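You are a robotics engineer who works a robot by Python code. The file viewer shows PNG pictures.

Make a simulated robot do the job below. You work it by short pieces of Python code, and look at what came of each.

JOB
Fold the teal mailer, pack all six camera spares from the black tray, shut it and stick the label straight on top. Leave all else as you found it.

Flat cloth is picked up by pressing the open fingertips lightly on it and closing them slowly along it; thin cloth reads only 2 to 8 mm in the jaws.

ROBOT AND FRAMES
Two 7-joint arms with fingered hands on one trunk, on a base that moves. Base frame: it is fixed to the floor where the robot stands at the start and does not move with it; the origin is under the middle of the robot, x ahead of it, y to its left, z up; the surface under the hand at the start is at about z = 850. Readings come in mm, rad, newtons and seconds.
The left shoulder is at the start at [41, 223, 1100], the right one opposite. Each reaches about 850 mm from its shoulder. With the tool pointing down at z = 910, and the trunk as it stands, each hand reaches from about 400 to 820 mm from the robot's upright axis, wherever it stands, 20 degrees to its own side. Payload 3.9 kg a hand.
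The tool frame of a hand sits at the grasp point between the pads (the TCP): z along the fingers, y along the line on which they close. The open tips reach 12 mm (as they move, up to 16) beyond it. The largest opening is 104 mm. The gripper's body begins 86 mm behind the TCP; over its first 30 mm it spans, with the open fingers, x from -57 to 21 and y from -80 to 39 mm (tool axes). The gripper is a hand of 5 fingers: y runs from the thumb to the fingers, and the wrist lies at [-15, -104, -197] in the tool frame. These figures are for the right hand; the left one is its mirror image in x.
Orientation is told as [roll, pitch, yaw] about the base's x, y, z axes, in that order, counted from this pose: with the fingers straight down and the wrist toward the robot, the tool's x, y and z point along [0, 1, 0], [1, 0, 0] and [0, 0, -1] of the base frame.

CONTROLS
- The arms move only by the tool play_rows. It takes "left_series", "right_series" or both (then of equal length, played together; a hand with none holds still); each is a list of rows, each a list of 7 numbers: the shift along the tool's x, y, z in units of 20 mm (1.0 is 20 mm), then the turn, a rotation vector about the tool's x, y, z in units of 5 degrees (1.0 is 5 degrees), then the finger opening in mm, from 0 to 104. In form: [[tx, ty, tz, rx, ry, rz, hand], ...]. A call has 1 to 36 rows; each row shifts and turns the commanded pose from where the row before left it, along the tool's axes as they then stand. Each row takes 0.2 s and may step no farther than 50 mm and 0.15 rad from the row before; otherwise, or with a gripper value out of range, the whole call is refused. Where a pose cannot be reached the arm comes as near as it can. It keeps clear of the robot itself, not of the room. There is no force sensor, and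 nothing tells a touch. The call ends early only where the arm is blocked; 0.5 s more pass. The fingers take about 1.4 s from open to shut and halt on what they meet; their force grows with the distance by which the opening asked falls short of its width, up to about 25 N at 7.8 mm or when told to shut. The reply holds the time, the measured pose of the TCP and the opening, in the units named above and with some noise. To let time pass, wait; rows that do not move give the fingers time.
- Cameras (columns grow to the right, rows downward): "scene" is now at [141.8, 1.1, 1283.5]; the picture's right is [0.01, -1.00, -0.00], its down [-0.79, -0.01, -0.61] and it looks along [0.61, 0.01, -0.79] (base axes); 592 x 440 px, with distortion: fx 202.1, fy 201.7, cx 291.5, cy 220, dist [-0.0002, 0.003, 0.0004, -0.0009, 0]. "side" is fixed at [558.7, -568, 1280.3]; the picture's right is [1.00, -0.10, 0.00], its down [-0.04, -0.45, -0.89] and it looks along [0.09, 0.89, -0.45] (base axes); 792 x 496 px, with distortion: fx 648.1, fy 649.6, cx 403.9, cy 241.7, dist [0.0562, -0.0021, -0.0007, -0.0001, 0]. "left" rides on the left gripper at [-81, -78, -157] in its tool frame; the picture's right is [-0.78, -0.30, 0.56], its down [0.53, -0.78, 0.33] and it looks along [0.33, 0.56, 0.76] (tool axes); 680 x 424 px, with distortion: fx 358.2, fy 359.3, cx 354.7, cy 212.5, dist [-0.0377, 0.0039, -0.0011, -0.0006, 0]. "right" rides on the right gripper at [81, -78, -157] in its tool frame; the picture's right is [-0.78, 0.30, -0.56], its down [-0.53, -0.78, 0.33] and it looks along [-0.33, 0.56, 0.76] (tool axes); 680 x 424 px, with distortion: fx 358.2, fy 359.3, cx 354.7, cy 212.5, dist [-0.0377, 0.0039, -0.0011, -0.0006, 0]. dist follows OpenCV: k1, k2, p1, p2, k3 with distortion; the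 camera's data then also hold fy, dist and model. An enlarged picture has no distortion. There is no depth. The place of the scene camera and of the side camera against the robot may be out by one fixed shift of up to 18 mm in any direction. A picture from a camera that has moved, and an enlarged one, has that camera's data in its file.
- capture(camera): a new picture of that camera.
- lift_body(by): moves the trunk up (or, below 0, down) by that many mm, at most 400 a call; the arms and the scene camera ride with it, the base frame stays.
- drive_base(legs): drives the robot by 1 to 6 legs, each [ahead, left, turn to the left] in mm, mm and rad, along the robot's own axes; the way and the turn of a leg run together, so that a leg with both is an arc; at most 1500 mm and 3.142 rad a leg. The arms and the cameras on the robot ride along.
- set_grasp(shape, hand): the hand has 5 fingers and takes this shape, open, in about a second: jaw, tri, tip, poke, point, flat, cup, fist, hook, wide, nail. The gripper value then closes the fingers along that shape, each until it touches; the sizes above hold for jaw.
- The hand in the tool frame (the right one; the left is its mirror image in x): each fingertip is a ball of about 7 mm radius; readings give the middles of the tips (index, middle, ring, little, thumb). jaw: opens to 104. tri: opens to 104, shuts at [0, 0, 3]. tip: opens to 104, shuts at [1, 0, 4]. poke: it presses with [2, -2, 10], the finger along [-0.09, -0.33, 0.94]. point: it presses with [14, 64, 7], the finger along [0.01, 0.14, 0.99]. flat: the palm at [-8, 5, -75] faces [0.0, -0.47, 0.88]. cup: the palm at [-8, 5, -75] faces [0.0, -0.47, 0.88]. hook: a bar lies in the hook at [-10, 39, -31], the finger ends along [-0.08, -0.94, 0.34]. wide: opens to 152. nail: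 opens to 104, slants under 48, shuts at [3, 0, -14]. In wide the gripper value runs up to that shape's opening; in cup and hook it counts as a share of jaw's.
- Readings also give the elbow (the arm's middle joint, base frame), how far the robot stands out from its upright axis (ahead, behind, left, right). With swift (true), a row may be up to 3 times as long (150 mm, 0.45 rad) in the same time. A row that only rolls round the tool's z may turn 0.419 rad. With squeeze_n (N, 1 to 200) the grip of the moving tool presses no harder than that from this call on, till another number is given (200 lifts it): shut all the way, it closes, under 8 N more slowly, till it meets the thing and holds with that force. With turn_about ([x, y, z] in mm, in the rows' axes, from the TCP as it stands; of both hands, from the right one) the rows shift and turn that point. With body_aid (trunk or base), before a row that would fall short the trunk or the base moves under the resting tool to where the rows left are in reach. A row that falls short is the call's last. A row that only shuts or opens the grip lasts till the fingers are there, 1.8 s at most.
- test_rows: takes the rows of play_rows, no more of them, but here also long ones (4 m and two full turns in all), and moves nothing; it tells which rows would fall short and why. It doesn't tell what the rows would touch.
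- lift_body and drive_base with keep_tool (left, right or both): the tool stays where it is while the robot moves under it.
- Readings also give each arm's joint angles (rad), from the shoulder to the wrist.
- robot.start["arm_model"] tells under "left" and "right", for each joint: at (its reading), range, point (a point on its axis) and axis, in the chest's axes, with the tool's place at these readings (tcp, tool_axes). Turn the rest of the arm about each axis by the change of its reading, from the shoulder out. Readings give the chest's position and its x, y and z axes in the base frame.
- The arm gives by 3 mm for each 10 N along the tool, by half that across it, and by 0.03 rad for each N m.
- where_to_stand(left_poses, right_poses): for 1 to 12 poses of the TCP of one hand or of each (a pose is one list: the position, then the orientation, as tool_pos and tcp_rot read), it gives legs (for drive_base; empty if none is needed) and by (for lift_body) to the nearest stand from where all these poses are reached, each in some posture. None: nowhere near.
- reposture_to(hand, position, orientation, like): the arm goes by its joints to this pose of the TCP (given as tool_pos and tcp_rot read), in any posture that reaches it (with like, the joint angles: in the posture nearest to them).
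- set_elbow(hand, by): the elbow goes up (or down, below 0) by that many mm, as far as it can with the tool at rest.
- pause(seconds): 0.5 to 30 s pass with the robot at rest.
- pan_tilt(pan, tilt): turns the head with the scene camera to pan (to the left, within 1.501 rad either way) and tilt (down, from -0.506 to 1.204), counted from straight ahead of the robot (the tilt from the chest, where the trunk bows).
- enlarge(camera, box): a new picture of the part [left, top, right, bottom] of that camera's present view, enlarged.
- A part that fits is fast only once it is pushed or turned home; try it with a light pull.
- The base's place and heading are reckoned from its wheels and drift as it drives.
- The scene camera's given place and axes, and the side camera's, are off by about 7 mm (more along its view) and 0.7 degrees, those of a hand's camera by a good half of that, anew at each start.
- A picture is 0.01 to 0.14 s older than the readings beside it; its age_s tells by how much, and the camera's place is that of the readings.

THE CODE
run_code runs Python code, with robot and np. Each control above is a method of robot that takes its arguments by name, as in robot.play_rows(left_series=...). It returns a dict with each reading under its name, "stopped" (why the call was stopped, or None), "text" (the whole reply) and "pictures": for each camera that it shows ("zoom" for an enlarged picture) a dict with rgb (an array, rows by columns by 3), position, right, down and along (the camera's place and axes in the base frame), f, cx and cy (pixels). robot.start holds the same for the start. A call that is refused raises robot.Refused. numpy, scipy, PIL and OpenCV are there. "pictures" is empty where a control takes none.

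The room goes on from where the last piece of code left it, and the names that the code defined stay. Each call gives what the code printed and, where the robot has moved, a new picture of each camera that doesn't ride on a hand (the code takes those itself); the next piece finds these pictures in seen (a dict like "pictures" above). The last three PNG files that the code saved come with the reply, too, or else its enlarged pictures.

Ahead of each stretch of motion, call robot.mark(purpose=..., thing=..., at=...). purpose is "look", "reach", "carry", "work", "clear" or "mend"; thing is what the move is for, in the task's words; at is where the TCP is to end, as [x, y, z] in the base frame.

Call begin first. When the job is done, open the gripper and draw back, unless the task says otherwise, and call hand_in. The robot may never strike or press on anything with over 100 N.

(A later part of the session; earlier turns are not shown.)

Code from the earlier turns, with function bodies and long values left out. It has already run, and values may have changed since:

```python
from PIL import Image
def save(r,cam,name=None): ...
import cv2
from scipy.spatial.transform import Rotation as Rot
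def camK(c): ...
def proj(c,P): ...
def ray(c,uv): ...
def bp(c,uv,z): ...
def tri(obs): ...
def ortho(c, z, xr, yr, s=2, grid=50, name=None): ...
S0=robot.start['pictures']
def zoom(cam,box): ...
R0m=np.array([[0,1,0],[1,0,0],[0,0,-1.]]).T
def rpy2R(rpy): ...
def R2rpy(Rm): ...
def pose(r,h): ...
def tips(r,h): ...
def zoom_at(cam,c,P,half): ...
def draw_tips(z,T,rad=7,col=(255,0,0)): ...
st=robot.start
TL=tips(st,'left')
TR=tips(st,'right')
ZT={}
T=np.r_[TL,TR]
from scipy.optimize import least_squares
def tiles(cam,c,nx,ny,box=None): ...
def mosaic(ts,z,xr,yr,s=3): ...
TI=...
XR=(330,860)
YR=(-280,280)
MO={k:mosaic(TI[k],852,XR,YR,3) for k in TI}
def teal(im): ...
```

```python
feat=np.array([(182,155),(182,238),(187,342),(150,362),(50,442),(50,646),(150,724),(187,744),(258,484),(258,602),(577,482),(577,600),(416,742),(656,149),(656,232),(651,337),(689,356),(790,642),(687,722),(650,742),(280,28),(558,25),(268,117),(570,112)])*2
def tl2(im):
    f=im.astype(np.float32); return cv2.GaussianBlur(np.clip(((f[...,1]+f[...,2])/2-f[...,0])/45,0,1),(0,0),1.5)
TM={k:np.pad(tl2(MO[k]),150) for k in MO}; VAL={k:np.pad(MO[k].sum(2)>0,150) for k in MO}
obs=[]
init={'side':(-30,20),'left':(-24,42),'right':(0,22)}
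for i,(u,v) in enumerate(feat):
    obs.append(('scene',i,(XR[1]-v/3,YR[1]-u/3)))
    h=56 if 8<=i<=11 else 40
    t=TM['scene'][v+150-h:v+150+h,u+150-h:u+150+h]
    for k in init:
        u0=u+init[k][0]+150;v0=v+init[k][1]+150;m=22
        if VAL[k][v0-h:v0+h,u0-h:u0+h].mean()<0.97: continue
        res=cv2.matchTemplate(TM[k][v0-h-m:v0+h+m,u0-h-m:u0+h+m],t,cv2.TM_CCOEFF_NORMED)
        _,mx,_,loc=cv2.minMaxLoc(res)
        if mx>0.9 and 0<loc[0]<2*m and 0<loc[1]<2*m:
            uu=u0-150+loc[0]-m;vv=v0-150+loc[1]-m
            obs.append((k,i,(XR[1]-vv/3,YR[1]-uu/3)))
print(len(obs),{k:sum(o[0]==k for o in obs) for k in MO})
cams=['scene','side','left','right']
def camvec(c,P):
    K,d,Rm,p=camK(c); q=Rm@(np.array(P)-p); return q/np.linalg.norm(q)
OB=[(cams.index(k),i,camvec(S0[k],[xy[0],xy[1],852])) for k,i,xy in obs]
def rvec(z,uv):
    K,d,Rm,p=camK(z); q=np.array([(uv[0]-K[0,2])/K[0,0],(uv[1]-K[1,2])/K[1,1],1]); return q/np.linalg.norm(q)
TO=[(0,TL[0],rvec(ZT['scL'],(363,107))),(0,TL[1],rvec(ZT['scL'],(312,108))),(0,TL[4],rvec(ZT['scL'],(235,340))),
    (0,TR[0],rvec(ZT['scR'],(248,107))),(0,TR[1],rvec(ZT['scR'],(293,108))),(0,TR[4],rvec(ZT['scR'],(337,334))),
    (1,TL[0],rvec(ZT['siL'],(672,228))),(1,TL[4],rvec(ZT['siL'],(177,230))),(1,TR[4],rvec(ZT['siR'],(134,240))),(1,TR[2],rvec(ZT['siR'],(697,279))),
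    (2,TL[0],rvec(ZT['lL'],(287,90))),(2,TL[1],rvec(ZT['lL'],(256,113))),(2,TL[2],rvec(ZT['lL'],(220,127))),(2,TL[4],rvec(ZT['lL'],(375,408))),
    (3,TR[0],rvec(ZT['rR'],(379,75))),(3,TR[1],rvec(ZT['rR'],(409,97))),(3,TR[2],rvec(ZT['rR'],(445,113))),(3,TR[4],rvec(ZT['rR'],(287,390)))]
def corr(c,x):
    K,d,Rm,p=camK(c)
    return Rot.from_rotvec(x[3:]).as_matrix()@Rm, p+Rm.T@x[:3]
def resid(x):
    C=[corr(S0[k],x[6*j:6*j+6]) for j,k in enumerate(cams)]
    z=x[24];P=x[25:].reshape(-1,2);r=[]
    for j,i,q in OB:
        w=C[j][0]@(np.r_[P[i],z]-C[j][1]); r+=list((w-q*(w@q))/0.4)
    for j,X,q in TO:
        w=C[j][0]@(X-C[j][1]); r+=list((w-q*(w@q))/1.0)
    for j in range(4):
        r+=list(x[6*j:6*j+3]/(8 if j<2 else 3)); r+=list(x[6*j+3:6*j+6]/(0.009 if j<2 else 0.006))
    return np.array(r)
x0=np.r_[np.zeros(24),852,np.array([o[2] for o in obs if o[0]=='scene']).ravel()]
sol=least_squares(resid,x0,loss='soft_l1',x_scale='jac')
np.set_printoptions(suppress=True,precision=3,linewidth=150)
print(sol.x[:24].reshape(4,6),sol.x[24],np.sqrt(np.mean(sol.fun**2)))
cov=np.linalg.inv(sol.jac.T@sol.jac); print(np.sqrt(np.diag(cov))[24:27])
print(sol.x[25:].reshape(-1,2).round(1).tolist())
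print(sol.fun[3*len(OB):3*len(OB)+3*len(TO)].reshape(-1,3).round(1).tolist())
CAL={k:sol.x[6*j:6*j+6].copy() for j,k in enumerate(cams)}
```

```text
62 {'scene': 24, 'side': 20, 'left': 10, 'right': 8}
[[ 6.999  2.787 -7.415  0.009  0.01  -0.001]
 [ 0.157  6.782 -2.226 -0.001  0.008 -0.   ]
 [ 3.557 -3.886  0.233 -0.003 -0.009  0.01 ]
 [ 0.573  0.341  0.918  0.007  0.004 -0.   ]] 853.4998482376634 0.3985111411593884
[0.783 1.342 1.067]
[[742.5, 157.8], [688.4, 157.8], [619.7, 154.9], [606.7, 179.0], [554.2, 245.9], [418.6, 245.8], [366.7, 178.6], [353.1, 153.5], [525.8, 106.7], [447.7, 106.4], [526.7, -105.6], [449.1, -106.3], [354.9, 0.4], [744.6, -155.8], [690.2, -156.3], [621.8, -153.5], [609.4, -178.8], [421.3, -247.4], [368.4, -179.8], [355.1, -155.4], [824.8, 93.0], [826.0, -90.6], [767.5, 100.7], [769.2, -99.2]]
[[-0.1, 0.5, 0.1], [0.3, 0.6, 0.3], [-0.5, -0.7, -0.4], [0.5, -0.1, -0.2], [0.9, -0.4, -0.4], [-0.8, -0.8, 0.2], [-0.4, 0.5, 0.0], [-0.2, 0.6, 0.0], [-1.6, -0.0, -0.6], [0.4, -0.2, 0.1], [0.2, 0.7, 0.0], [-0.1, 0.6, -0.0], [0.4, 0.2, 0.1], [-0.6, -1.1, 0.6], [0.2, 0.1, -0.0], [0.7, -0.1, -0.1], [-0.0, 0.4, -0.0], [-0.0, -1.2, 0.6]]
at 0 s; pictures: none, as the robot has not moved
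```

```python
def fix(c,cam):
    Rm,p=corr(c,CAL[cam]); d=dict(c); d['position']=p; d['right'],d['down'],d['along']=Rm; return d
def cap(cam): return fix(robot.capture(camera=cam)['pictures'][cam],cam)
def zm(cam,box): return fix(zoom(cam,box),cam)
def gridon(im,xr,yr,s,grid=20):
    im=np.ascontiguousarray(im)
    for x in range(int(np.ceil(xr[0]/grid)*grid),int(xr[1]),grid):
        r=int(round((xr[1]-x)*s))
        if r<im.shape[0]: im[r,::6]=(255,255,0)
        cv2.putText(im,str(x),(2,r-2),0,0.4,(255,0,0),1)
    for y in range(int(np.ceil(yr[0]/grid)*grid),int(yr[1]),grid):
        r=int(round((yr[1]-y)*s))
        if r<im.shape[1]: im[::6,r]=(255,255,0)
        cv2.putText(im,str(y),(r+2,12),0,0.4,(255,0,0),1)
    return im
def sv(im,n): Image.fromarray(im).save(n)
xr=(340,640);yr=(-10,270)
sv(gridon(mosaic([fix(t,'left') for t in TI['left']],853.3,xr,yr,4),xr,yr,4),'a.png')
xr=(540,850);yr=(-200,110)
sv(gridon(mosaic([fix(t,'side') for t in TI['side']],853.3,xr,yr,4),xr,yr,4),'b.png')
tt=[fix(t,'scene') for t in tiles('scene',S0['scene'],4,3,[0,130,440,360])]
xr=(200,860);yr=(-300,750)
sv(gridon(mosaic(tt,850,xr,yr,1.4),xr,yr,1.4,50),'c.png')
```

```text
at 0 s; pictures: a.png, b.png, c.png
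```

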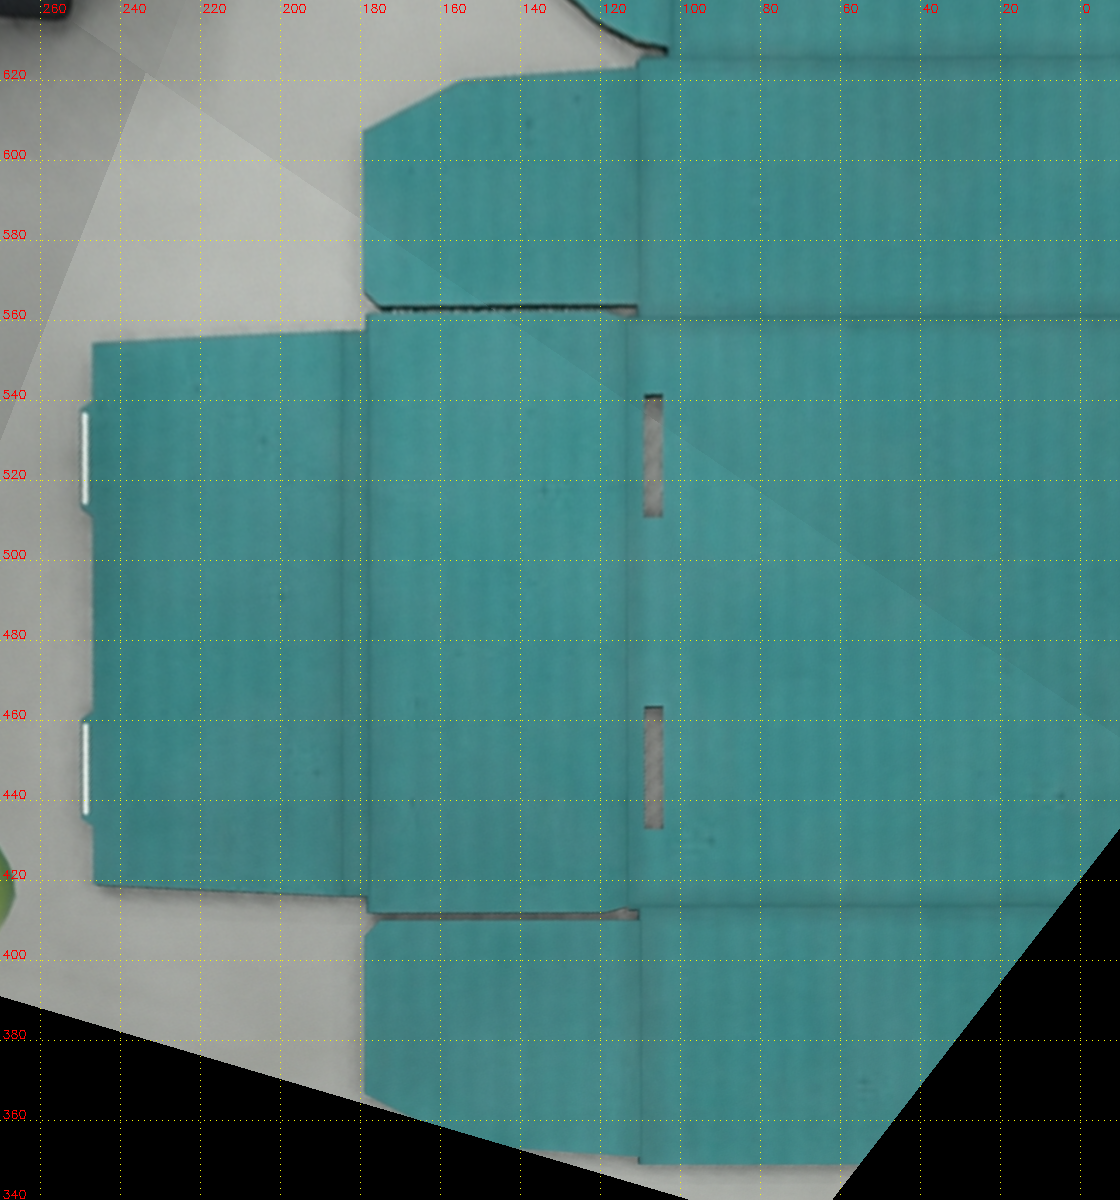

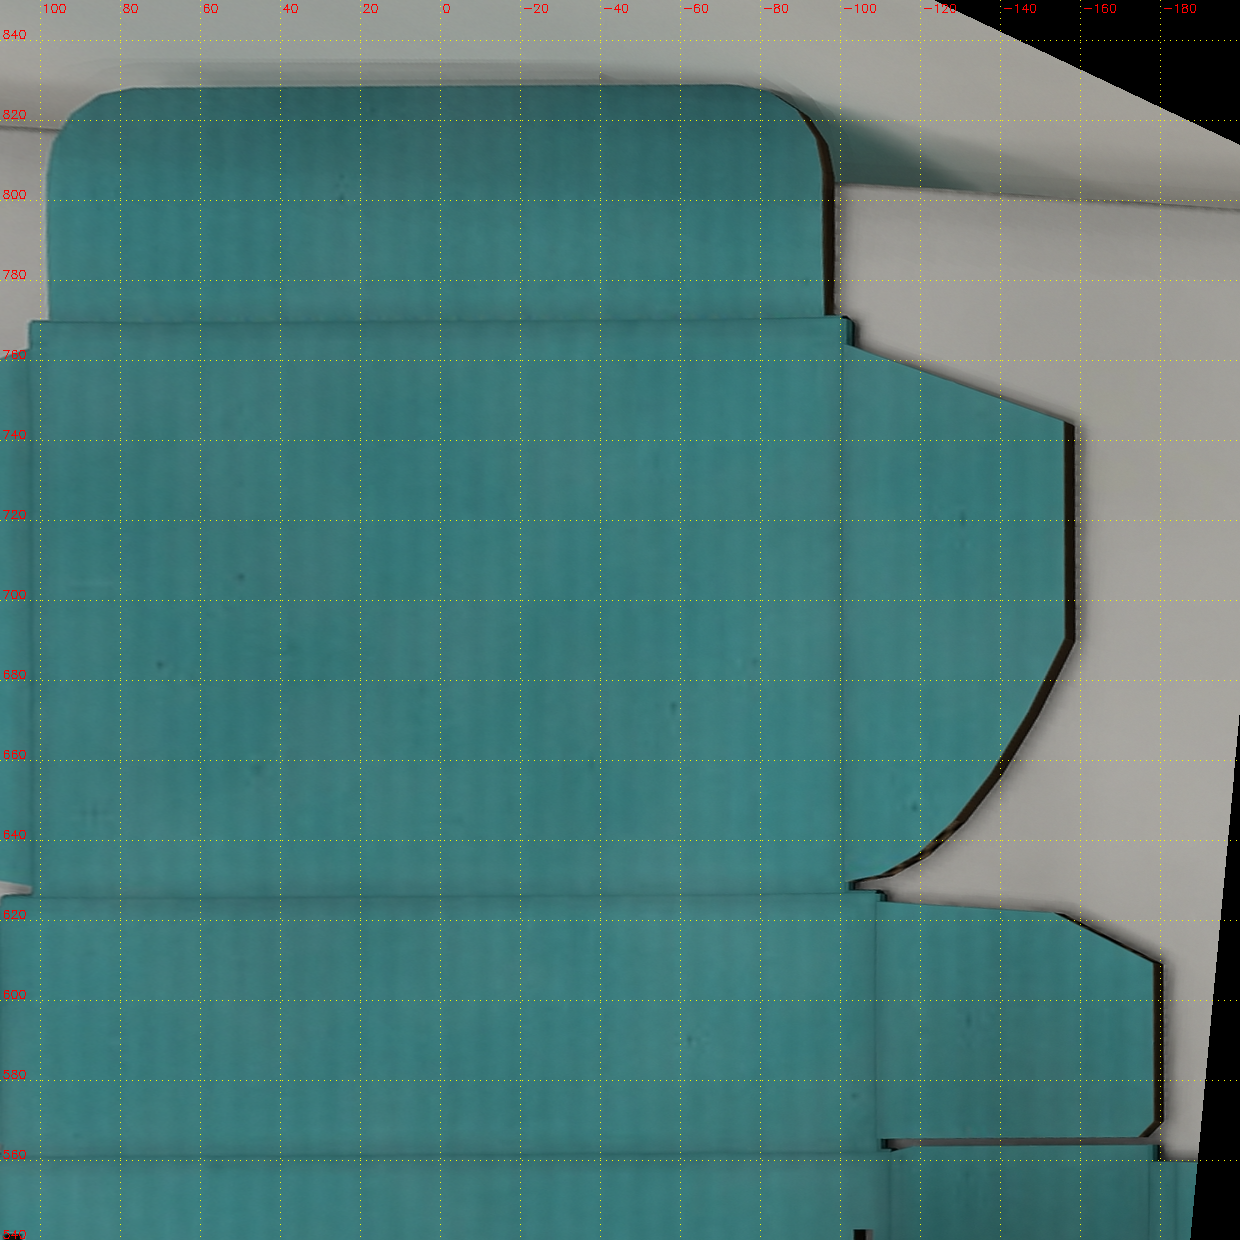

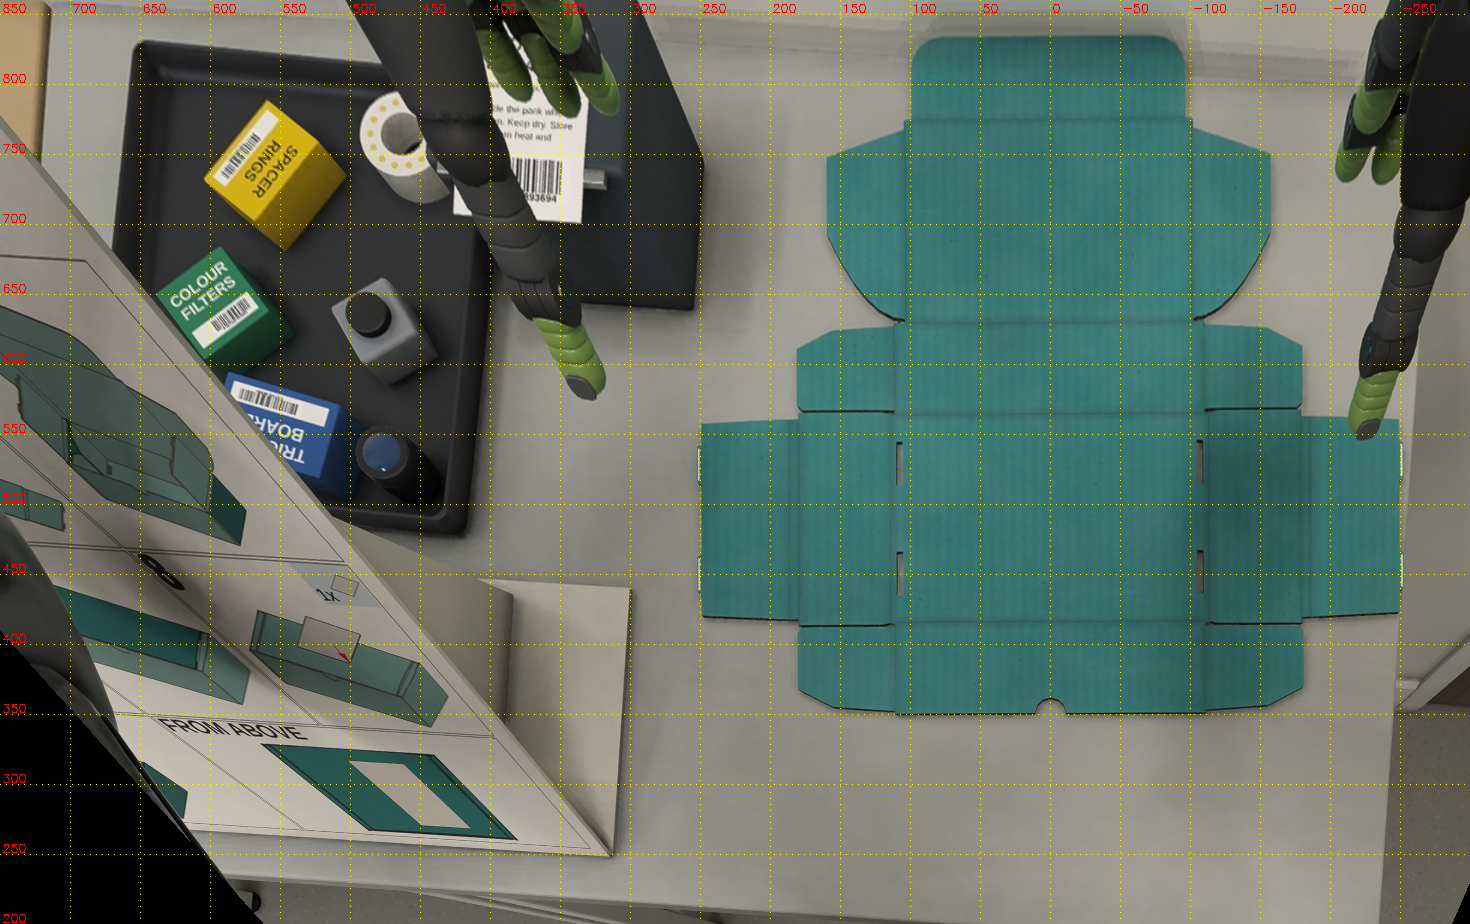

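```python
za=zm('side',[120,0,330,250]); zb=zm('scene',[0,120,200,320])
sv(za['rgb'],'a.png'); sv(zb['rgb'],'b.png')
zc=zm('side',[20,0,360,340]); sv(zc['rgb'],'c.png')
r=robot.test_rows(right_series=[[0,-3,7,0,0,0,60],[0,0,0,6,0,0,60]])
print({k:v for k,v in r.items() if k!='pictures'})
```

```text
{'stopped': None, 'text': 'every row is in reach\nright fingertips at the last pose, as now bent (base frame): [[455.0, -140.0, 841.0], [455.0, -157.0, 839.0], [457.0, -174.0, 843.0], [465.0, -189.0, 860.0], [354.0, -146.0, 900.0]]', 'every row is in reach': '', 'right fingertips at the last pose, as now bent (base frame)': [[455.0, -140.0, 841.0], [455.0, -157.0, 839.0], [457.0, -174.0, 843.0], [465.0, -189.0, 860.0], [354.0, -146.0, 900.0]]}
at 0 s; pictures: scene, side, a.png, b.png, c.png
```

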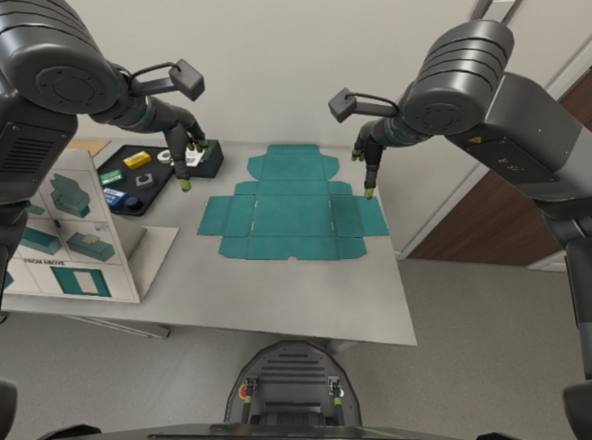

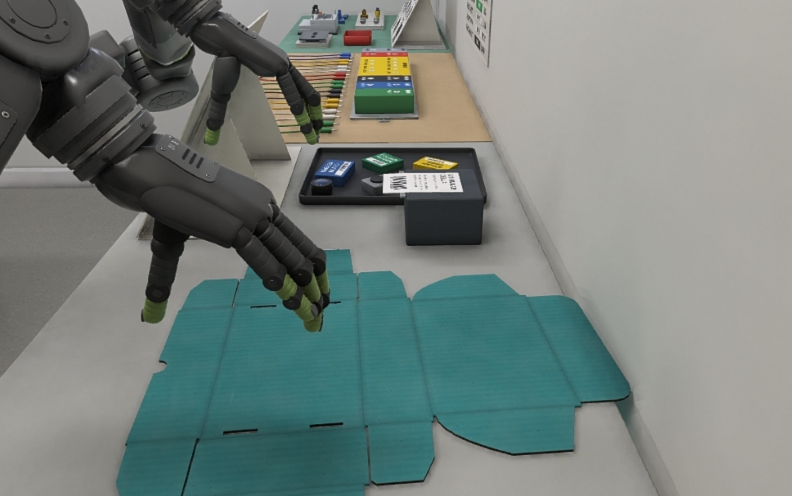

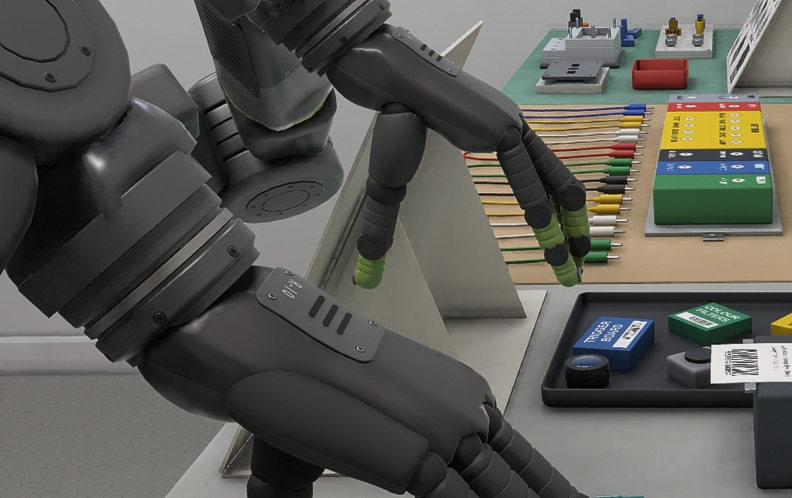

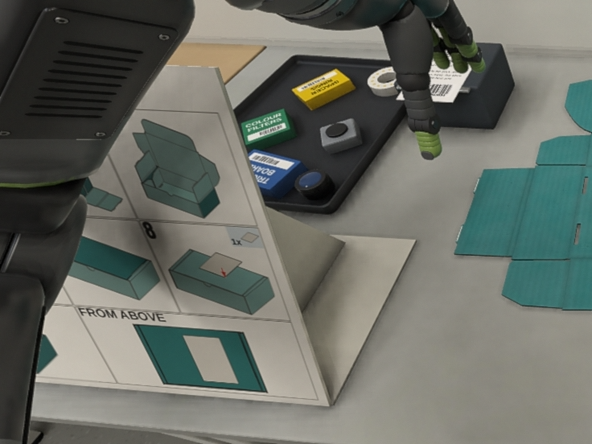

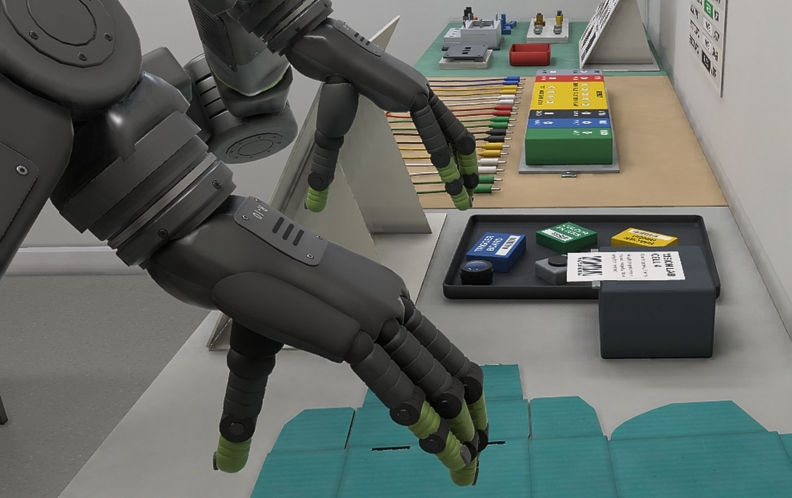

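```python
def rayplane(c,uv,P0,n):
    p,v=ray(c,uv); n=np.array(n,float); t=((np.array(P0)-p)@n)/(v@n); return p+v*t[:,None]
A=bp(zb,[(329,405),(416,240),(40,381)],850); print(A)
e=A[1]-A[0]; n=np.cross(e,[0,0,1]); n/=np.linalg.norm(n)
top=rayplane(zb,(218,67),A[0],n)[0]; print('top',top, proj(za,top))
print('far top',rayplane(za,(480,20),top,e/np.linalg.norm(e)))
# hand camera housing, etc from scene picture
zs2=zm('scene',[300,0,592,219]); 
im=np.ascontiguousarray(zs2['rgb'].copy())
pR,RR=pose(st,'right')
for q in [[81,-78,-157],[-15,-104,-197],[0,0,-86]]:
    u=proj(zs2,pR+RR@np.array(q))[0]; cv2.circle(im,(int(u[0]),int(u[1])),4,(255,0,0),-1)
sv(im,'a.png')
im=np.ascontiguousarray(cv2.resize(S0['side']['rgb'],None,fx=2,fy=2))
cs=fix(S0['side'],'side')
for h,sg in (('right',1),('left',-1)):
    pp,RRR=pose(st,h)
    for y in range(-160,81,20):
        for z in range(-240,21,20):
            u=proj(cs,pp+RRR@np.array([-15*sg,y,z]))[0]*2
            if h=='right': cv2.circle(im,(int(u[0]),int(u[1])),3 if (y%100==0 or z%100==0) else 1,(255,0,0),-1)
sv(im[:720,:800],'b.png')
```

```text
[[249.646 315.661 850.   ]
 [439.621 300.062 850.   ]
 [268.571 611.021 850.   ]]
top [ 399.699  303.34  1111.786] [[384.57  110.615]]
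far top [[ 428.491  653.996 1122.561]]
at 0 s; pictures: a.png, b.png
```

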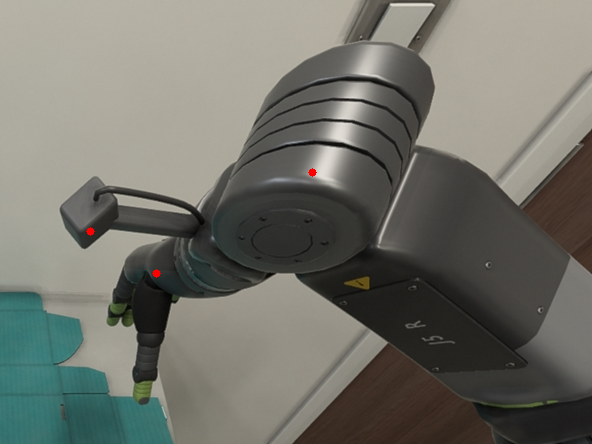

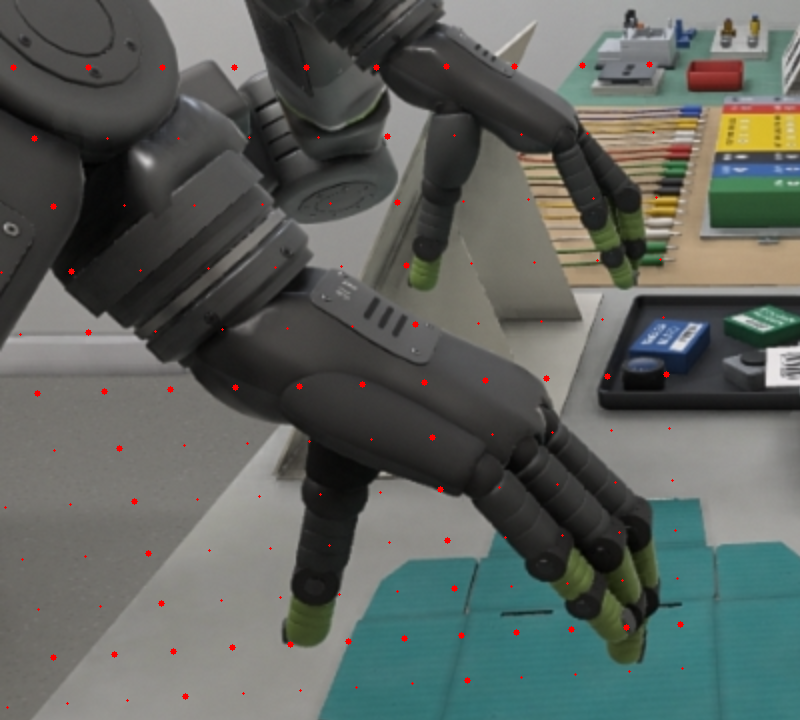

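```python
AM=st['arm_model']
def chest(r): return np.array(r['chest position'],float), np.array(r['chest axes'],float).T
def skew(a): return np.array([[0,-a[2],a[1]],[a[2],0,-a[0]],[-a[1],a[0],0]])
ARM={}
for h in ('left','right'):
    m=AM[h]; ax=np.array(m['axis'],float); ax/=np.linalg.norm(ax,axis=1,keepdims=True)
    ARM[h]=dict(q0=np.array(m['at']),P=np.array(m['point'],float),A=ax,K=[skew(a) for a in ax],tcp=np.array(m['tcp'],float),T=Rot.from_matrix(np.array(m['tool_axes']).T).as_matrix(),rng=np.array(m['range']))
def fk(h,q,ch):
    a=ARM[h]; Rm=ch[1].copy(); t=ch[0].copy(); pts=[];axs=[]
    for i in range(7):
        pts.append(Rm@a['P'][i]+t); axs.append(Rm@a['A'][i])
        d=q[i]-a['q0'][i]; K=a['K'][i]; Ri=np.eye(3)+np.sin(d)*K+(1-np.cos(d))*K@K
        t=t+Rm@(a['P'][i]-Ri@a['P'][i]); Rm=Rm@Ri
    return Rm@a['tcp']+t, Rm@a['T'], np.array(pts), np.array(axs)
def ik(h,p,Rm,q,ch,it=30):
    q=np.array(q,float); rg=ARM[h]['rng']
    for k in range(it):
        pp,RR,pts,axs=fk(h,q,ch)
        e=np.r_[(p-pp)/300,Rot.from_matrix(Rm@RR.T).as_rotvec()]
        if np.abs(e).max()<2e-4: break
        J=np.r_[np.cross(axs,pp-pts).T/300,axs.T]
        w=np.ones(7)
        for _ in range(3):
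            dq=w*(J.T@np.linalg.solve((J*w)@J.T+1e-4*np.eye(6),e))
            bad=((q+dq>rg[:,1]-0.02)&(dq>0)|(q+dq<rg[:,0]+0.02)&(dq<0))&(w>0.01)
            if not bad.any(): break
            w[bad]=1e-3
        s=np.abs(dq).max(); 
        if s>0.3: dq*=0.3/s
        q=np.clip(q+dq,rg[:,0]+0.01,rg[:,1]-0.01)
    return q,float(np.abs(e).max()*300)
ch0=chest(st)
for h in ('left','right'):
    pp,RR,pts,axs=fk(h,st[h+'_joint angles'],ch0); print(pp,pts.round(0).tolist()); print(((pts-pp)@RR).round(0)[4:], (axs@RR)[6])
def seg(a,b,r,n=None):
    n=n or max(2,int(np.linalg.norm(b-a)/(r*0.5))+1)
    return np.c_[np.linspace(a,b,n),np.full(n,r)]
def hand_spheres(h,p,Rm):
    sg=1 if h=='right' else -1
    f=lambda v:p+Rm@np.array([v[0]*sg,v[1],v[2]],float)
    S=[seg(f([-15,-104,-197]),f([-15,-72,-155]),42),seg(f([-15,-55,-132]),f([-15,-35,-112]),30)]
    for x,dz in ((6,0),(-15,0),(-40,3)): S.append(seg(f([x,-35,-112]),f([x,12,-80+dz]),18))
    S.append(seg(f([84,-84,-168]),f([84,-84,-169]),24)); S.append(seg(f([75,-84,-168]),f([15,-80,-160]),9))
    return np.vstack(S)
def arm_spheres(h,q,ch):
    pp,RR,P,A=fk(h,q,ch)
    S=[seg(P[1],P[3],55),seg(P[3]-A[3]*25,P[3]+A[3]*25,50),seg(P[3],P[4],48),seg(P[4],P[4]+(P[5]-P[4])@A[4]*A[4],45),seg(P[5]-A[5]*25,P[5]+A[5]*25,48),seg(P[5],P[6],42)]
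    return np.vstack(S+[hand_spheres(h,pp,RR)])
def drawS(c,S,im=None,col=(255,0,0),sc=1):
    im=np.ascontiguousarray(cv2.resize(c['rgb'],None,fx=sc,fy=sc)) if im is None else im
    for s in S:
        d=(s[:3]-c['position'])@c['along']
        if d<60: continue
        u=proj(c,s[:3])[0]*sc
        if np.abs(u).max()<5000: cv2.circle(im,(int(u[0]),int(u[1])),int(s[3]*c['f']*sc/d),col,1)
    return im
S=np.vstack([arm_spheres(h,st[h+'_joint angles'],ch0) for h in ('left','right')])
sv(drawS(fix(S0['scene'],'scene'),S,sc=2),'a.png'); sv(drawS(fix(S0['side'],'side'),S,sc=1.5),'b.png')
```

```text
[ 455.666  188.993 1041.436] [[40.0, 154.0, 1100.0], [40.0, 223.0, 1100.0], [108.0, 292.0, 1086.0], [281.0, 443.0, 1065.0], [316.0, 371.0, 1123.0], [351.0, 204.0, 1239.0], [384.0, 204.0, 1195.0]]
[[ 182. -139.  -82.]
 [  15. -104. -197.]
 [  15.  -71. -153.]] [ 0.    -0.602 -0.799]
[ 464.709 -145.583 1012.658] [[40.0, -153.0, 1100.0], [40.0, -223.0, 1100.0], [114.0, -287.0, 1089.0], [298.0, -423.0, 1071.0], [331.0, -342.0, 1117.0], [360.0, -161.0, 1210.0], [393.0, -161.0, 1166.0]]
[[-197. -133. -105.]
 [ -15. -104. -197.]
 [ -15.  -71. -153.]] [-0.     0.602  0.799]
at 0 s; pictures: a.png, b.png
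```

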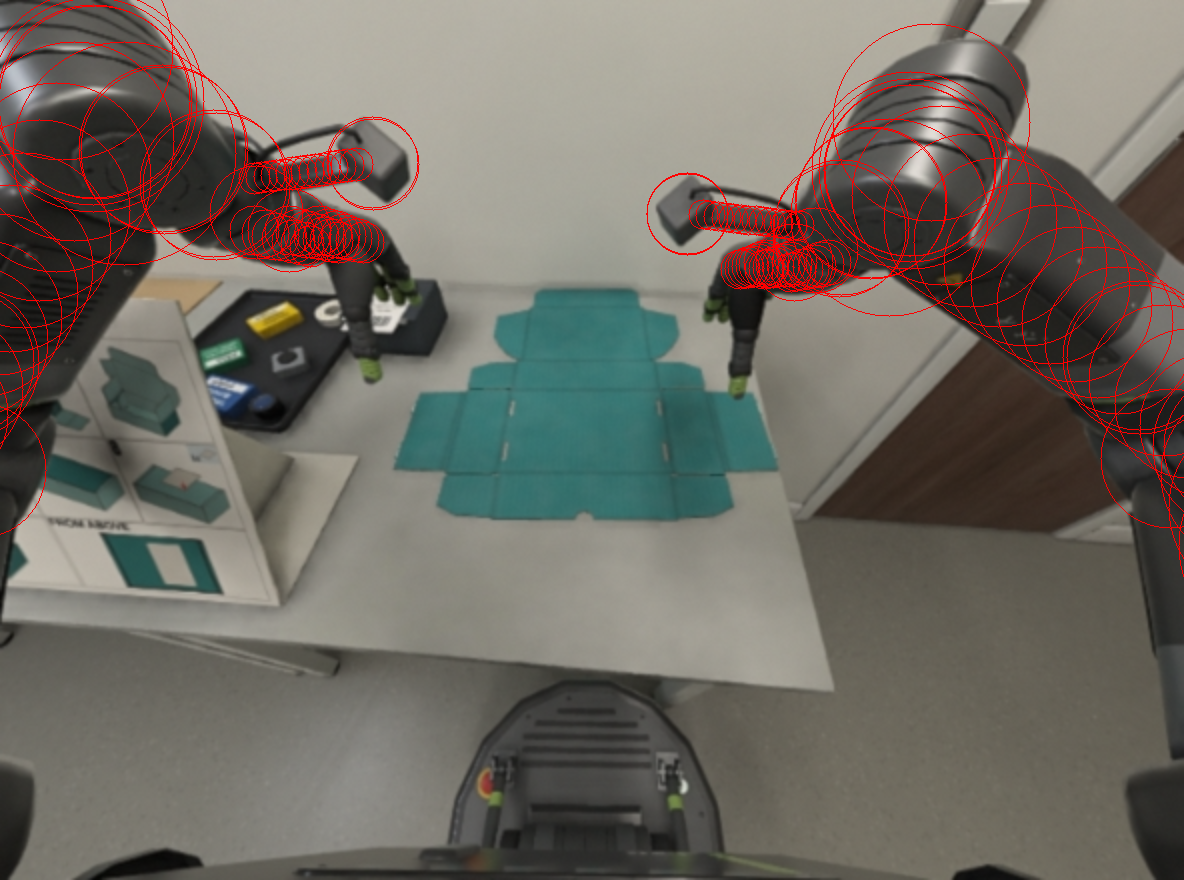

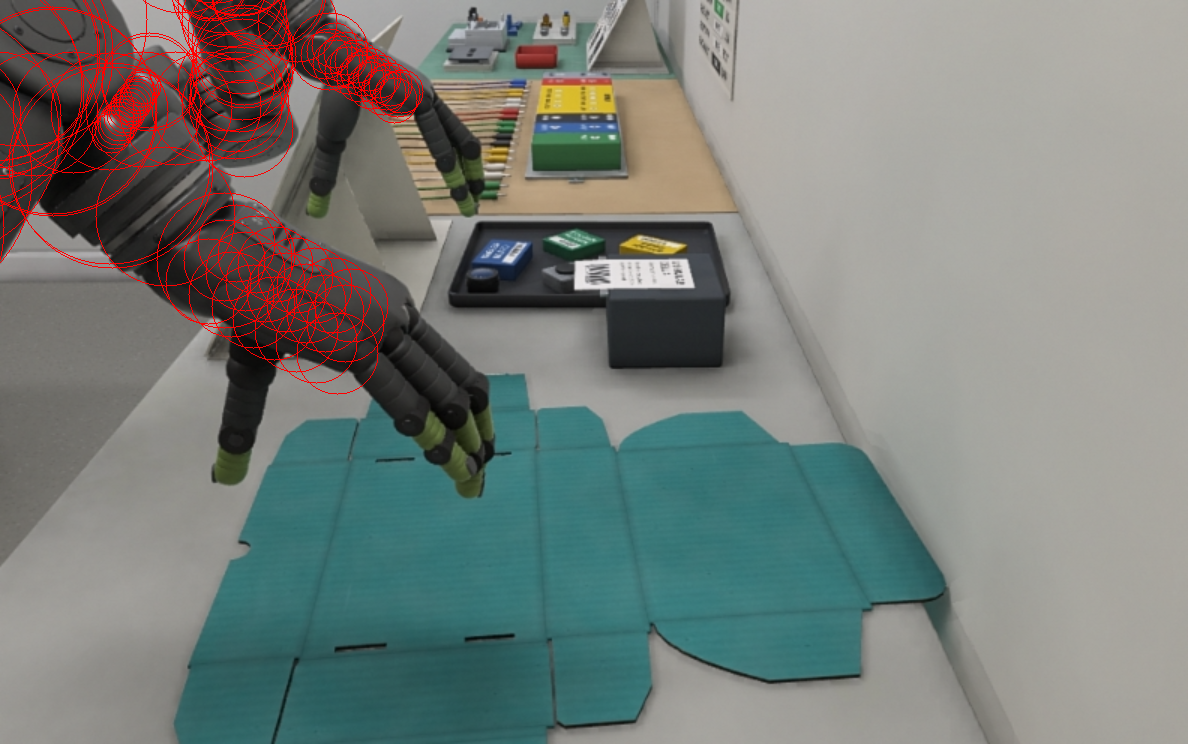

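```python
def D(*a): return rpy2R(np.radians(a))
def ori(yaw=0,pitch=0,roll=0):
    # yaw about base z, then pitch (neg: fingers forward) and roll in the yawed frame; degrees
    return Rot.from_euler('ZYX',np.radians([yaw,pitch,roll])).as_matrix()@R0m
cA=np.array([249.6,315.7,850]); cT=np.array([399.7,303.3,1116.]); cE=np.array([0.075,0.997,0])
_cp=[cA+(cT-cA)*s+cE*t for s in np.linspace(0,1,25) for t in np.linspace(0,360,25)]
for t in (75,290):
    for s in np.linspace(0,1,10):
        for w in np.linspace(0,1,10):
            a=cA+(cT-cA)*0.85*s+cE*t; b=np.array([445,300,850.])*(1-s)+(cA+(cT-cA)*0.85)*s+cE*t
            _cp.append(a*(1-w)+b*w)
from scipy.spatial import cKDTree
CARD=cKDTree(np.array(_cp))
def clr(S):
    card=(CARD.query(S[:,:3])[0]-S[:,3]).min()
    wall=((830+0.065*S[:,1])-S[:,0]-S[:,3]).min()
    m=(S[:,0]+S[:,3]>215)&(S[:,1]+S[:,3]>-250)
    tab=(S[m,2]-S[m,3]-850).min() if m.any() else 999
    return round(card),round(wall),round(tab)
def mutual(S1,S2):
    d=np.linalg.norm(S1[:,None,:3]-S2[None,:,:3],axis=2)-S1[:,None,3]-S2[None,:,3]; return round(d.min())
from scipy.spatial.transform import Slerp
def track(h,q,p1,R1,ch,n=12):
    p0,R0_,_,_=fk(h,q,ch); sl=Slerp([0,1],Rot.from_matrix([R0_,R1])); worst=999
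    for t in np.linspace(0,1,n+1)[1:]:
        q,e=ik(h,p0+(p1-p0)*t,sl(t).as_matrix(),q,ch); worst=min(worst,clr(arm_spheres(h,q,ch))[0])
    return q,e,worst
def marg(h,q): rg=ARM[h]['rng']; return np.minimum(q-rg[:,0],rg[:,1]-q)
KL=[([490,30,860],ori(-30,-10)),([490,30,860],ori(-70,0)),([487,225,860],ori(-90,-15)),([487,225,860],ori(-45,-15)),([487,90,990],ori(-90,-15)),([487,90,880],ori(-90,0)),([440,220,860],ori(0,-15))]
KR=[([370,-40,860],ori(0,-15)),([470,-40,910],ori(0,-15)),([720,-135,860],ori(60,-15)),([540,-135,1020],ori(60,-15)),([487,-225,860],ori(90,-15)),([487,-90,990],ori(90,-15)),([487,-90,880],ori(90,0)),([490,-30,860],ori(60,0))]
for off in ([0,0,0],[0,0,150],[-80,0,100],[-80,-80,100],[-80,-80,170],[-40,-120,170]):
    ch=(ch0[0]+off,ch0[1]); print(off)
    for h,KK in (('left',KL),('right',KR)):
        q=np.array(st[h+'_joint angles']); o=[]
        for p,Rm in KK:
            q,e,w=track(h,q,np.array(p,float),Rm,ch); m=marg(h,q)
            o.append((round(e),w if h=='left' else clr(arm_spheres(h,q,ch))[2],int(m.argmin())+1,round(float(m.min()),2)))
        print('  ',h,o)
```

```text
[0, 0, 0]
   left [(0, -44, 4, 0.47), (0, -45, 4, 0.79), (0, -46, 6, 0.66), (0, -43, 4, 0.53), (0, -44, 6, 0.68), (0, -45, 6, 0.7), (0, -46, 4, 0.09)]
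   right [(0, 69, 6, 0.03), (0, 119, 5, 0.25), (185, 69, 7, 0.01), (73, 226, 7, 0.01), (260, 67, 7, 0.01), (164, 124, 7, 0.01), (188, 87, 7, 0.01), (0, 69, 7, 0.05)]
[0, 0, 150]
   left [(0, 3, 4, 0.68), (0, -26, 2, 0.95), (0, -42, 5, 0.69), (0, -41, 4, 0.76), (0, -42, 5, 0.78), (0, -42, 3, 1.02), (0, -44, 4, 0.37)]
   right [(0, 69, 5, 0.04), (0, 119, 5, 0.16), (19, 78, 3, 0.04), (3, 232, 3, 0.01), (18, 86, 3, 0.01), (7, 205, 3, 0.01), (52, 128, 3, 0.01), (0, 69, 3, 0.03)]
[-80, 0, 100]
   left [(0, 24, 2, 0.88), (0, 2, 2, 0.8), (0, -42, 6, 0.61), (0, -42, 4, 0.97), (0, -40, 6, 0.73), (0, -34, 6, 0.8), (0, -33, 4, 0.51)]
   right [(0, 69, 5, 0.03), (0, 119, 5, 0.22), (61, 88, 3, 0.01), (9, 237, 3, 0.01), (11, 77, 3, 0.01), (2, 201, 3, 0.01), (58, 132, 3, 0.01), (39, 93, 3, 0.01)]
[-80, -80, 100]
   left [(0, 51, 4, 0.83), (0, 26, 2, 0.96), (0, -40, 6, 0.44), (0, -41, 5, 1.02), (0, -43, 6, 0.6), (0, -17, 6, 0.71), (0, -15, 4, 0.55)]
   right [(0, 69, 5, 0.04), (0, 119, 5, 0.19), (209, 87, 7, 0.01), (82, 226, 7, 0.01), (294, 71, 7, 0.01), (205, 196, 7, 0.01), (232, 91, 7, 0.01), (28, 74, 7, 0.01)]
[-80, -80, 170]
   left [(0, 70, 4, 0.97), (0, 44, 2, 0.92), (5, -38, 4, 0.1), (0, -41, 5, 0.83), (0, -40, 6, 0.71), (0, -4, 6, 0.83), (0, -11, 4, 0.7)]
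   right [(0, 69, 5, 0.05), (0, 119, 5, 0.19), (78, 104, 3, 0.03), (0, 229, 3, 0.02), (0, 69, 5, 0.04), (0, 199, 3, 0.05), (41, 117, 3, 0.01), (33, 89, 3, 0.01)]
[-40, -120, 170]
   left [(0, 70, 4, 0.81), (0, 38, 2, 1.1), (0, -39, 4, 0.42), (0, -41, 5, 0.68), (0, -40, 6, 0.73), (0, -5, 6, 0.86), (0, -13, 4, 0.62)]
   right [(0, 69, 5, 0.05), (0, 119, 5, 0.17), (58, 93, 3, 0.03), (0, 229, 3, 0.11), (0, 69, 5, 0.03), (0, 199, 5, 0.09), (31, 109, 3, 0.01), (27, 85, 3, 0.01)]
at 0 s; pictures: none, as the robot has not moved
```

```python
def swivel(h,q,p,Rm,ch,step=0.08,n=40):
    out=[]
    q,e=ik(h,p,Rm,q,ch,60)
    if e>1: return []
    out=[q]; rg=ARM[h]['rng']
    for sg in (1,-1):
        qq=q.copy(); prev=None
        for k in range(n):
            pp,RR,pts,axs=fk(h,qq,ch); J=np.r_[np.cross(axs,pp-pts).T/300,axs.T]
            nv=np.linalg.svd(J)[2][-1]
            if prev is None: nv=nv*sg*np.sign(nv[2] if abs(nv[2])>1e-6 else 1)
            elif nv@prev<0: nv=-nv
            prev=nv; q2=qq+step*nv
            if (q2<rg[:,0]+0.03).any() or (q2>rg[:,1]-0.03).any(): break
            qq,e=ik(h,p,Rm,q2,ch,5)
            if e>1: break
            out=out+[qq] if sg>0 else [qq]+out
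    return out
qL0=np.array(st['left_joint angles']); qR0=np.array(st['right_joint angles'])
qRf=qR0+np.array([0,0,0,0,np.pi,-2*qR0[5],np.pi]); print(qRf, fk('right',qRf,ch0)[0])
KL=[([490,30,860],ori(-30,-10)),([490,30,860],ori(-70,0)),([487,225,860],ori(30,-15)),([487,115,860],ori(-45,-15)),([487,115,860],ori(-90,-15)),([487,-20,990],ori(-90,-15)),([487,-20,880],ori(-90,0))]
KR=[([370,-40,860],ori(0,-15)),([470,-40,910],ori(0,-15)),([680,-125,860],ori(50,-15)),([520,-125,960],ori(50,-15)),([487,-225,860],ori(90,-15)),([487,-90,990],ori(90,-15)),([487,-90,880],ori(90,0)),([490,-130,860],ori(60,0))]
for off in ([-40,-120,60],[-40,-120,160],[-40,-200,100],[0,-200,160]):
    ch=(ch0[0]+off,ch0[1]); print(off)
    for h,KK,q in (('left',KL,qL0),('right',KR,qRf)):
        o=[]
        for p,Rm in KK:
            q,e,w=track(h,q,np.array(p,float),Rm,ch); m=marg(h,q)
            if h=='left':
                sw=swivel(h,q,np.array(p,float),Rm,ch,0.15,20)
                best=max([clr(arm_spheres(h,x,ch))[0] for x in sw]) if sw else None
                o.append((round(e),clr(arm_spheres(h,q,ch))[0],best))
            else: o.append((round(e),int(m.argmin())+1,round(float(m.min()),2)))
        print('  ',h,o)
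```

```text
[ 1.525  0.707 -0.995  2.117  1.06  -1.848  1.163] [ 464.655 -145.548 1012.61 ]
[-40, -120, 60]
   left [(0, 40, 128), (0, 12, 133), (0, 46, 78), (0, -6, 25), (0, -36, 33), (0, 20, 107), (0, 32, 129)]
   right [(0, 6, 0.15), (0, 6, 0.35), (0, 2, 0.52), (0, 4, 0.81), (0, 5, 0.68), (0, 5, 0.75), (0, 2, 0.73), (0, 3, 0.69)]
[-40, -120, 160]
   left [(0, 67, 129), (0, 36, 132), (0, 62, 79), (0, 2, 4), (0, -17, -8), (0, 124, 124), (0, 126, 126)]
   right [(0, 6, 0.34), (0, 2, 0.5), (11, 4, 0.09), (0, 3, 0.03), (0, 5, 0.49), (0, 5, 0.58), (0, 2, 0.64), (0, 3, 0.17)]
[-40, -200, 100]
   left [(0, 87, 132), (0, 59, 133), (0, 75, 82), (0, 12, 24), (0, -7, 50), (0, 63, 130), (0, 74, 185)]
   right [(0, 2, 0.24), (0, 2, 0.26), (9, 4, 0.09), (0, 3, 0.59), (0, 3, 0.02), (0, 3, 0.06), (0, 3, 0.03), (0, 3, 0.01)]
[0, -200, 160]
   left [(0, 88, 131), (0, 54, 132), (0, 77, 83), (0, 12, 12), (0, -3, 9), (0, 124, 124), (0, 130, 130)]
   right [(0, 2, 0.23), (0, 2, 0.26), (0, 2, 0.3), (0, 2, 0.79), (0, 3, 0.05), (0, 3, 0.1), (0, 3, 0.03), (0, 3, 0.05)]
at 0 s; pictures: none, as the robot has not moved
```

```python
from scipy.interpolate import PchipInterpolator,CubicHermiteSpline
CMD={}; LAST={'r':st}
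def sync(r,hs=('left','right')):
    for h in hs:
        p,Rm=pose(r,h); CMD[h]=[p,Rm,CMD[h][2] if h in CMD else 104.]
sync(st)
def rep(r):
    LAST['r']=r
    print('t',r['clock'],'stopped',r['stopped'])
    for h in ('left','right'):
        p,Rm=pose(r,h); dr=np.degrees(Rot.from_matrix(Rm@CMD[h][1].T).as_rotvec())
        S=arm_spheres(h,np.array(r[h+'_joint angles']),chest(r))
        print(' ',h,p,'err',(p-CMD[h][0]).round(1),dr.round(1),'g',r[h+'_grip_width'],'q',np.round(r[h+'_joint angles'],2).tolist(),'clr',clr(S))
def path(h,wps,start=None,v=30,w=0.11):
    # wps: (p,R,g[,rows]); None keeps the last value
    p,Rm,g=start or CMD[h]; P=[np.array(p,float)];RR=[Rm];G=[g];N=[]
    for x in wps:
        p=P[-1] if x[0] is None else np.array(x[0],float); Rm=RR[-1] if x[1] is None else x[1]; g=G[-1] if x[2] is None else x[2]
        a=Rot.from_matrix(Rm@RR[-1].T).magnitude()
        N.append(x[3] if len(x)>3 else max(1,np.linalg.norm(p-P[-1])/v,a/w,abs(g-G[-1])/15))
        P.append(p);RR.append(Rm);G.append(g)
    Rmid=RR[len(RR)//2]
    Y=np.array([np.r_[a,Rot.from_matrix(b@Rmid.T).as_rotvec(),c] for a,b,c in zip(P,RR,G)])
    T=np.r_[0,np.cumsum(N)]; dY=PchipInterpolator(T,Y).derivative()(T); dY[0]*=0.5; dY[-1]*=0.3
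    sp=CubicHermiteSpline(T,Y,dY); n=int(np.ceil(T[-1]-1e-6))
    while True:
        Z=sp(np.linspace(0,T[-1],n+1)); Rs=[Rot.from_rotvec(z[3:6]).as_matrix()@Rmid for z in Z]
        if np.linalg.norm(np.diff(Z[:,:3],axis=0),axis=1).max()<48 and max(Rot.from_matrix(a@b.T).magnitude() for a,b in zip(Rs[1:],Rs))<0.146: break
        n+=1
    return [[z[:3],Rr,float(np.clip(z[6],0,152))] for z,Rr in zip(Z[1:],Rs[1:])]
def torows(start,poses):
    p,Rm,g=start; rows=[]
    for p2,R2,g2 in poses:
        rows.append([float(x) for x in np.r_[Rm.T@(p2-p)/20,np.degrees(Rot.from_matrix(Rm.T@R2).as_rotvec())/5,g2]]); p,Rm=p2,R2
    return rows
def padd(L,R):
    n=max(len(L or []),len(R or []))
    return [None if not X else list(X)+[X[-1]]*(n-len(X)) for X in (L,R)],n
def sim(L=None,R=None,r=None,verbose=True):
    r=r or LAST['r']; ch=chest(r); (L,R),n=padd(L,R); q={h:np.array(r[h+'_joint angles']) for h in ('left','right')}
    W={h:[999,999,999,9,0] for h in q}; mu=999
    for i in range(n):
        S={}
        for h,X in (('left',L),('right',R)):
            e=0
            if X: q[h],e=ik(h,X[i][0],X[i][1],q[h],ch)
            S[h]=arm_spheres(h,q[h],ch); c=clr(S[h]); m=marg(h,q[h]).min()
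            W[h]=[min(W[h][0],c[0]),min(W[h][1],c[1]),min(W[h][2],c[2]),round(min(W[h][3],m),2),round(max(W[h][4],e),1)]
        mu=min(mu,mutual(S['left'],S['right']))
    if verbose: print('sim rows',n,'card,wall,table,jointmargin,err',{h:[float(x) for x in W[h]] for h in W},'mutual',mu)
    return q
def test(L=None,R=None):
    (L,R),n=padd(L,R); kw={}
    k=max(1,int(np.ceil(n/36)))
    for h,X in (('left',L),('right',R)):
        if X: kw[h+'_series']=torows(CMD[h],X[(n-1)%k::k])
    print(robot.test_rows(**kw)['text'])
def play(L=None,R=None,quiet=False,**kw):
    (L,R),n=padd(L,R); nch=int(np.ceil(n/36)); sz=int(np.ceil(n/nch))
    for i in range(0,n,sz):
        a={}
        for h,X in (('left',L),('right',R)):
            if X: a[h+'_series']=torows(CMD[h],X[i:i+sz])
        r=robot.play_rows(**a,**kw)
        for h,X in (('left',L),('right',R)):
            if X: CMD[h]=list(X[i:i+sz][-1])
        if r['stopped']: print(r['text']); break
    LAST['r']=r
    if not quiet or r['stopped']: rep(r)
    return r
def mark(p,t,at): robot.mark(purpose=p,thing=t,at=[float(x) for x in at])
mark('reach','teal mailer',[420,90,1110])
r=robot.drive_base(legs=[[-40,-100,0]]); print(r['text'])
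r=robot.lift_body(by=70); sync(r); rep(r)
r=robot.set_grasp(shape='point',hand='left')
r=robot.set_grasp(shape='nail',hand='right'); print(r['text']); rep(r)
```

```text
clock: 1.6
left_tool_pos: [415.8, 88.7, 1040.9]
left_tcp_rot: [-0.001, 0.001, 0.0]
left_grip_width: 103.6
left_shape: jaw
left_fingertips: [[-6.3, 57.8, 3.2], [11.9, 58.4, 4.1], [27.7, 59.9, -0.5], [44.1, 57.1, -18.8], [0.5, -59.6, 2.3]]
left_joint angles: [1.478, 0.778, -0.812, 2.128, 1.119, -1.923, 1.042]
left_elbow: [241.8, 343.0, 1065.6]
right_tool_pos: [425.7, -246.9, 1011.8]
right_tcp_rot: [0.002, 0.002, -0.002]
right_grip_width: 103.8
right_shape: jaw
right_fingertips: [[6.1, 58.0, 3.1], [-11.5, 59.1, 3.9], [-28.2, 59.7, 0.3], [-43.2, 56.8, -19.1], [-0.1, -59.7, 2.5]]
right_joint angles: [1.525, 0.707, -0.995, 2.117, -2.08, 1.848, -1.979]
right_elbow: [256.7, -524.1, 1071.6]
trunk travel left (down, up): [-220.0, 172.0]
robot x, y, heading: [-40.3, -100.1, -0.002]
stands out: [542.0, 407.0, 519.0, 500.0]
chest position: [-38.3, -101.8, 1103.5]
chest axes: [[0.9942, -0.0003, -0.1076], [0.0004, 1.0, 0.0011], [0.1076, -0.0011, 0.9942]]
head pan, tilt: [0.009, 0.801]
t 3.1 stopped None
  left [ 417.9   88.6 1109.6] err [0. 0. 0.] [0. 0. 0.] g 103.6 q [1.3, 0.68, -0.68, 2.07, 0.98, -1.99, 0.93] clr (73, 389, 188)
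  right [ 426.9 -245.  1080.8] err [0. 0. 0.] [0. 0. 0.] g 103.8 q [1.58, 0.74, -1.17, 2.05, -2.04, 1.71, -1.97] clr (463, 355, 294)
clock: 5.6
left_tool_pos: [418.8, 89.0, 1109.7]
left_tcp_rot: [-0.003, -0.002, 0.0]
left_grip_width: 95.9
left_shape: point
left_fingertips: [[-14.2, 62.2, 0.0], [8.8, -6.6, -57.5], [25.4, -10.0, -63.0], [36.5, -9.8, -67.0], [-17.6, 29.8, -27.0]]
left_joint angles: [1.299, 0.679, -0.681, 2.066, 0.988, -1.993, 0.929]
left_elbow: [233.1, 318.3, 1109.9]
right_tool_pos: [426.4, -245.2, 1080.6]
right_tcp_rot: [-0.002, 0.004, 0.0]
right_grip_width: 103.5
right_shape: nail
right_fingertips: [[0.8, 56.9, 3.4], [-8.8, -2.8, -46.1], [-24.7, -8.1, -49.6], [-37.1, -9.6, -55.3], [-0.1, -59.7, 2.5]]
right_joint angles: [1.578, 0.742, -1.166, 2.051, -2.04, 1.714, -1.969]
right_elbow: [232.5, -530.0, 1174.8]
trunk travel left (down, up): [-290.0, 102.0]
robot x, y, heading: [-40.2, -100.1, -0.002]
stands out: [534.0, 373.0, 496.0, 504.0]
chest position: [-57.4, -99.8, 1174.7]
chest axes: [[0.9992, -0.0002, -0.0405], [0.0002, 1.0, -0.0001], [0.0405, 0.0001, 0.9992]]
head pan, tilt: [0.009, 0.801]
t 5.6 stopped None
  left [ 418.8   89.  1109.7] err [0.9 0.4 0.1] [0. 0. 0.] g 95.9 q [1.3, 0.68, -0.68, 2.07, 0.99, -1.99, 0.93] clr (74, 389, 189)
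  right [ 426.4 -245.2 1080.6] err [-0.5 -0.2 -0.2] [-0.  -0.1  0.1] g 103.5 q [1.58, 0.74, -1.17, 2.05, -2.04, 1.71, -1.97] clr (464, 357, 295)
at 6 s; pictures: scene, side
```

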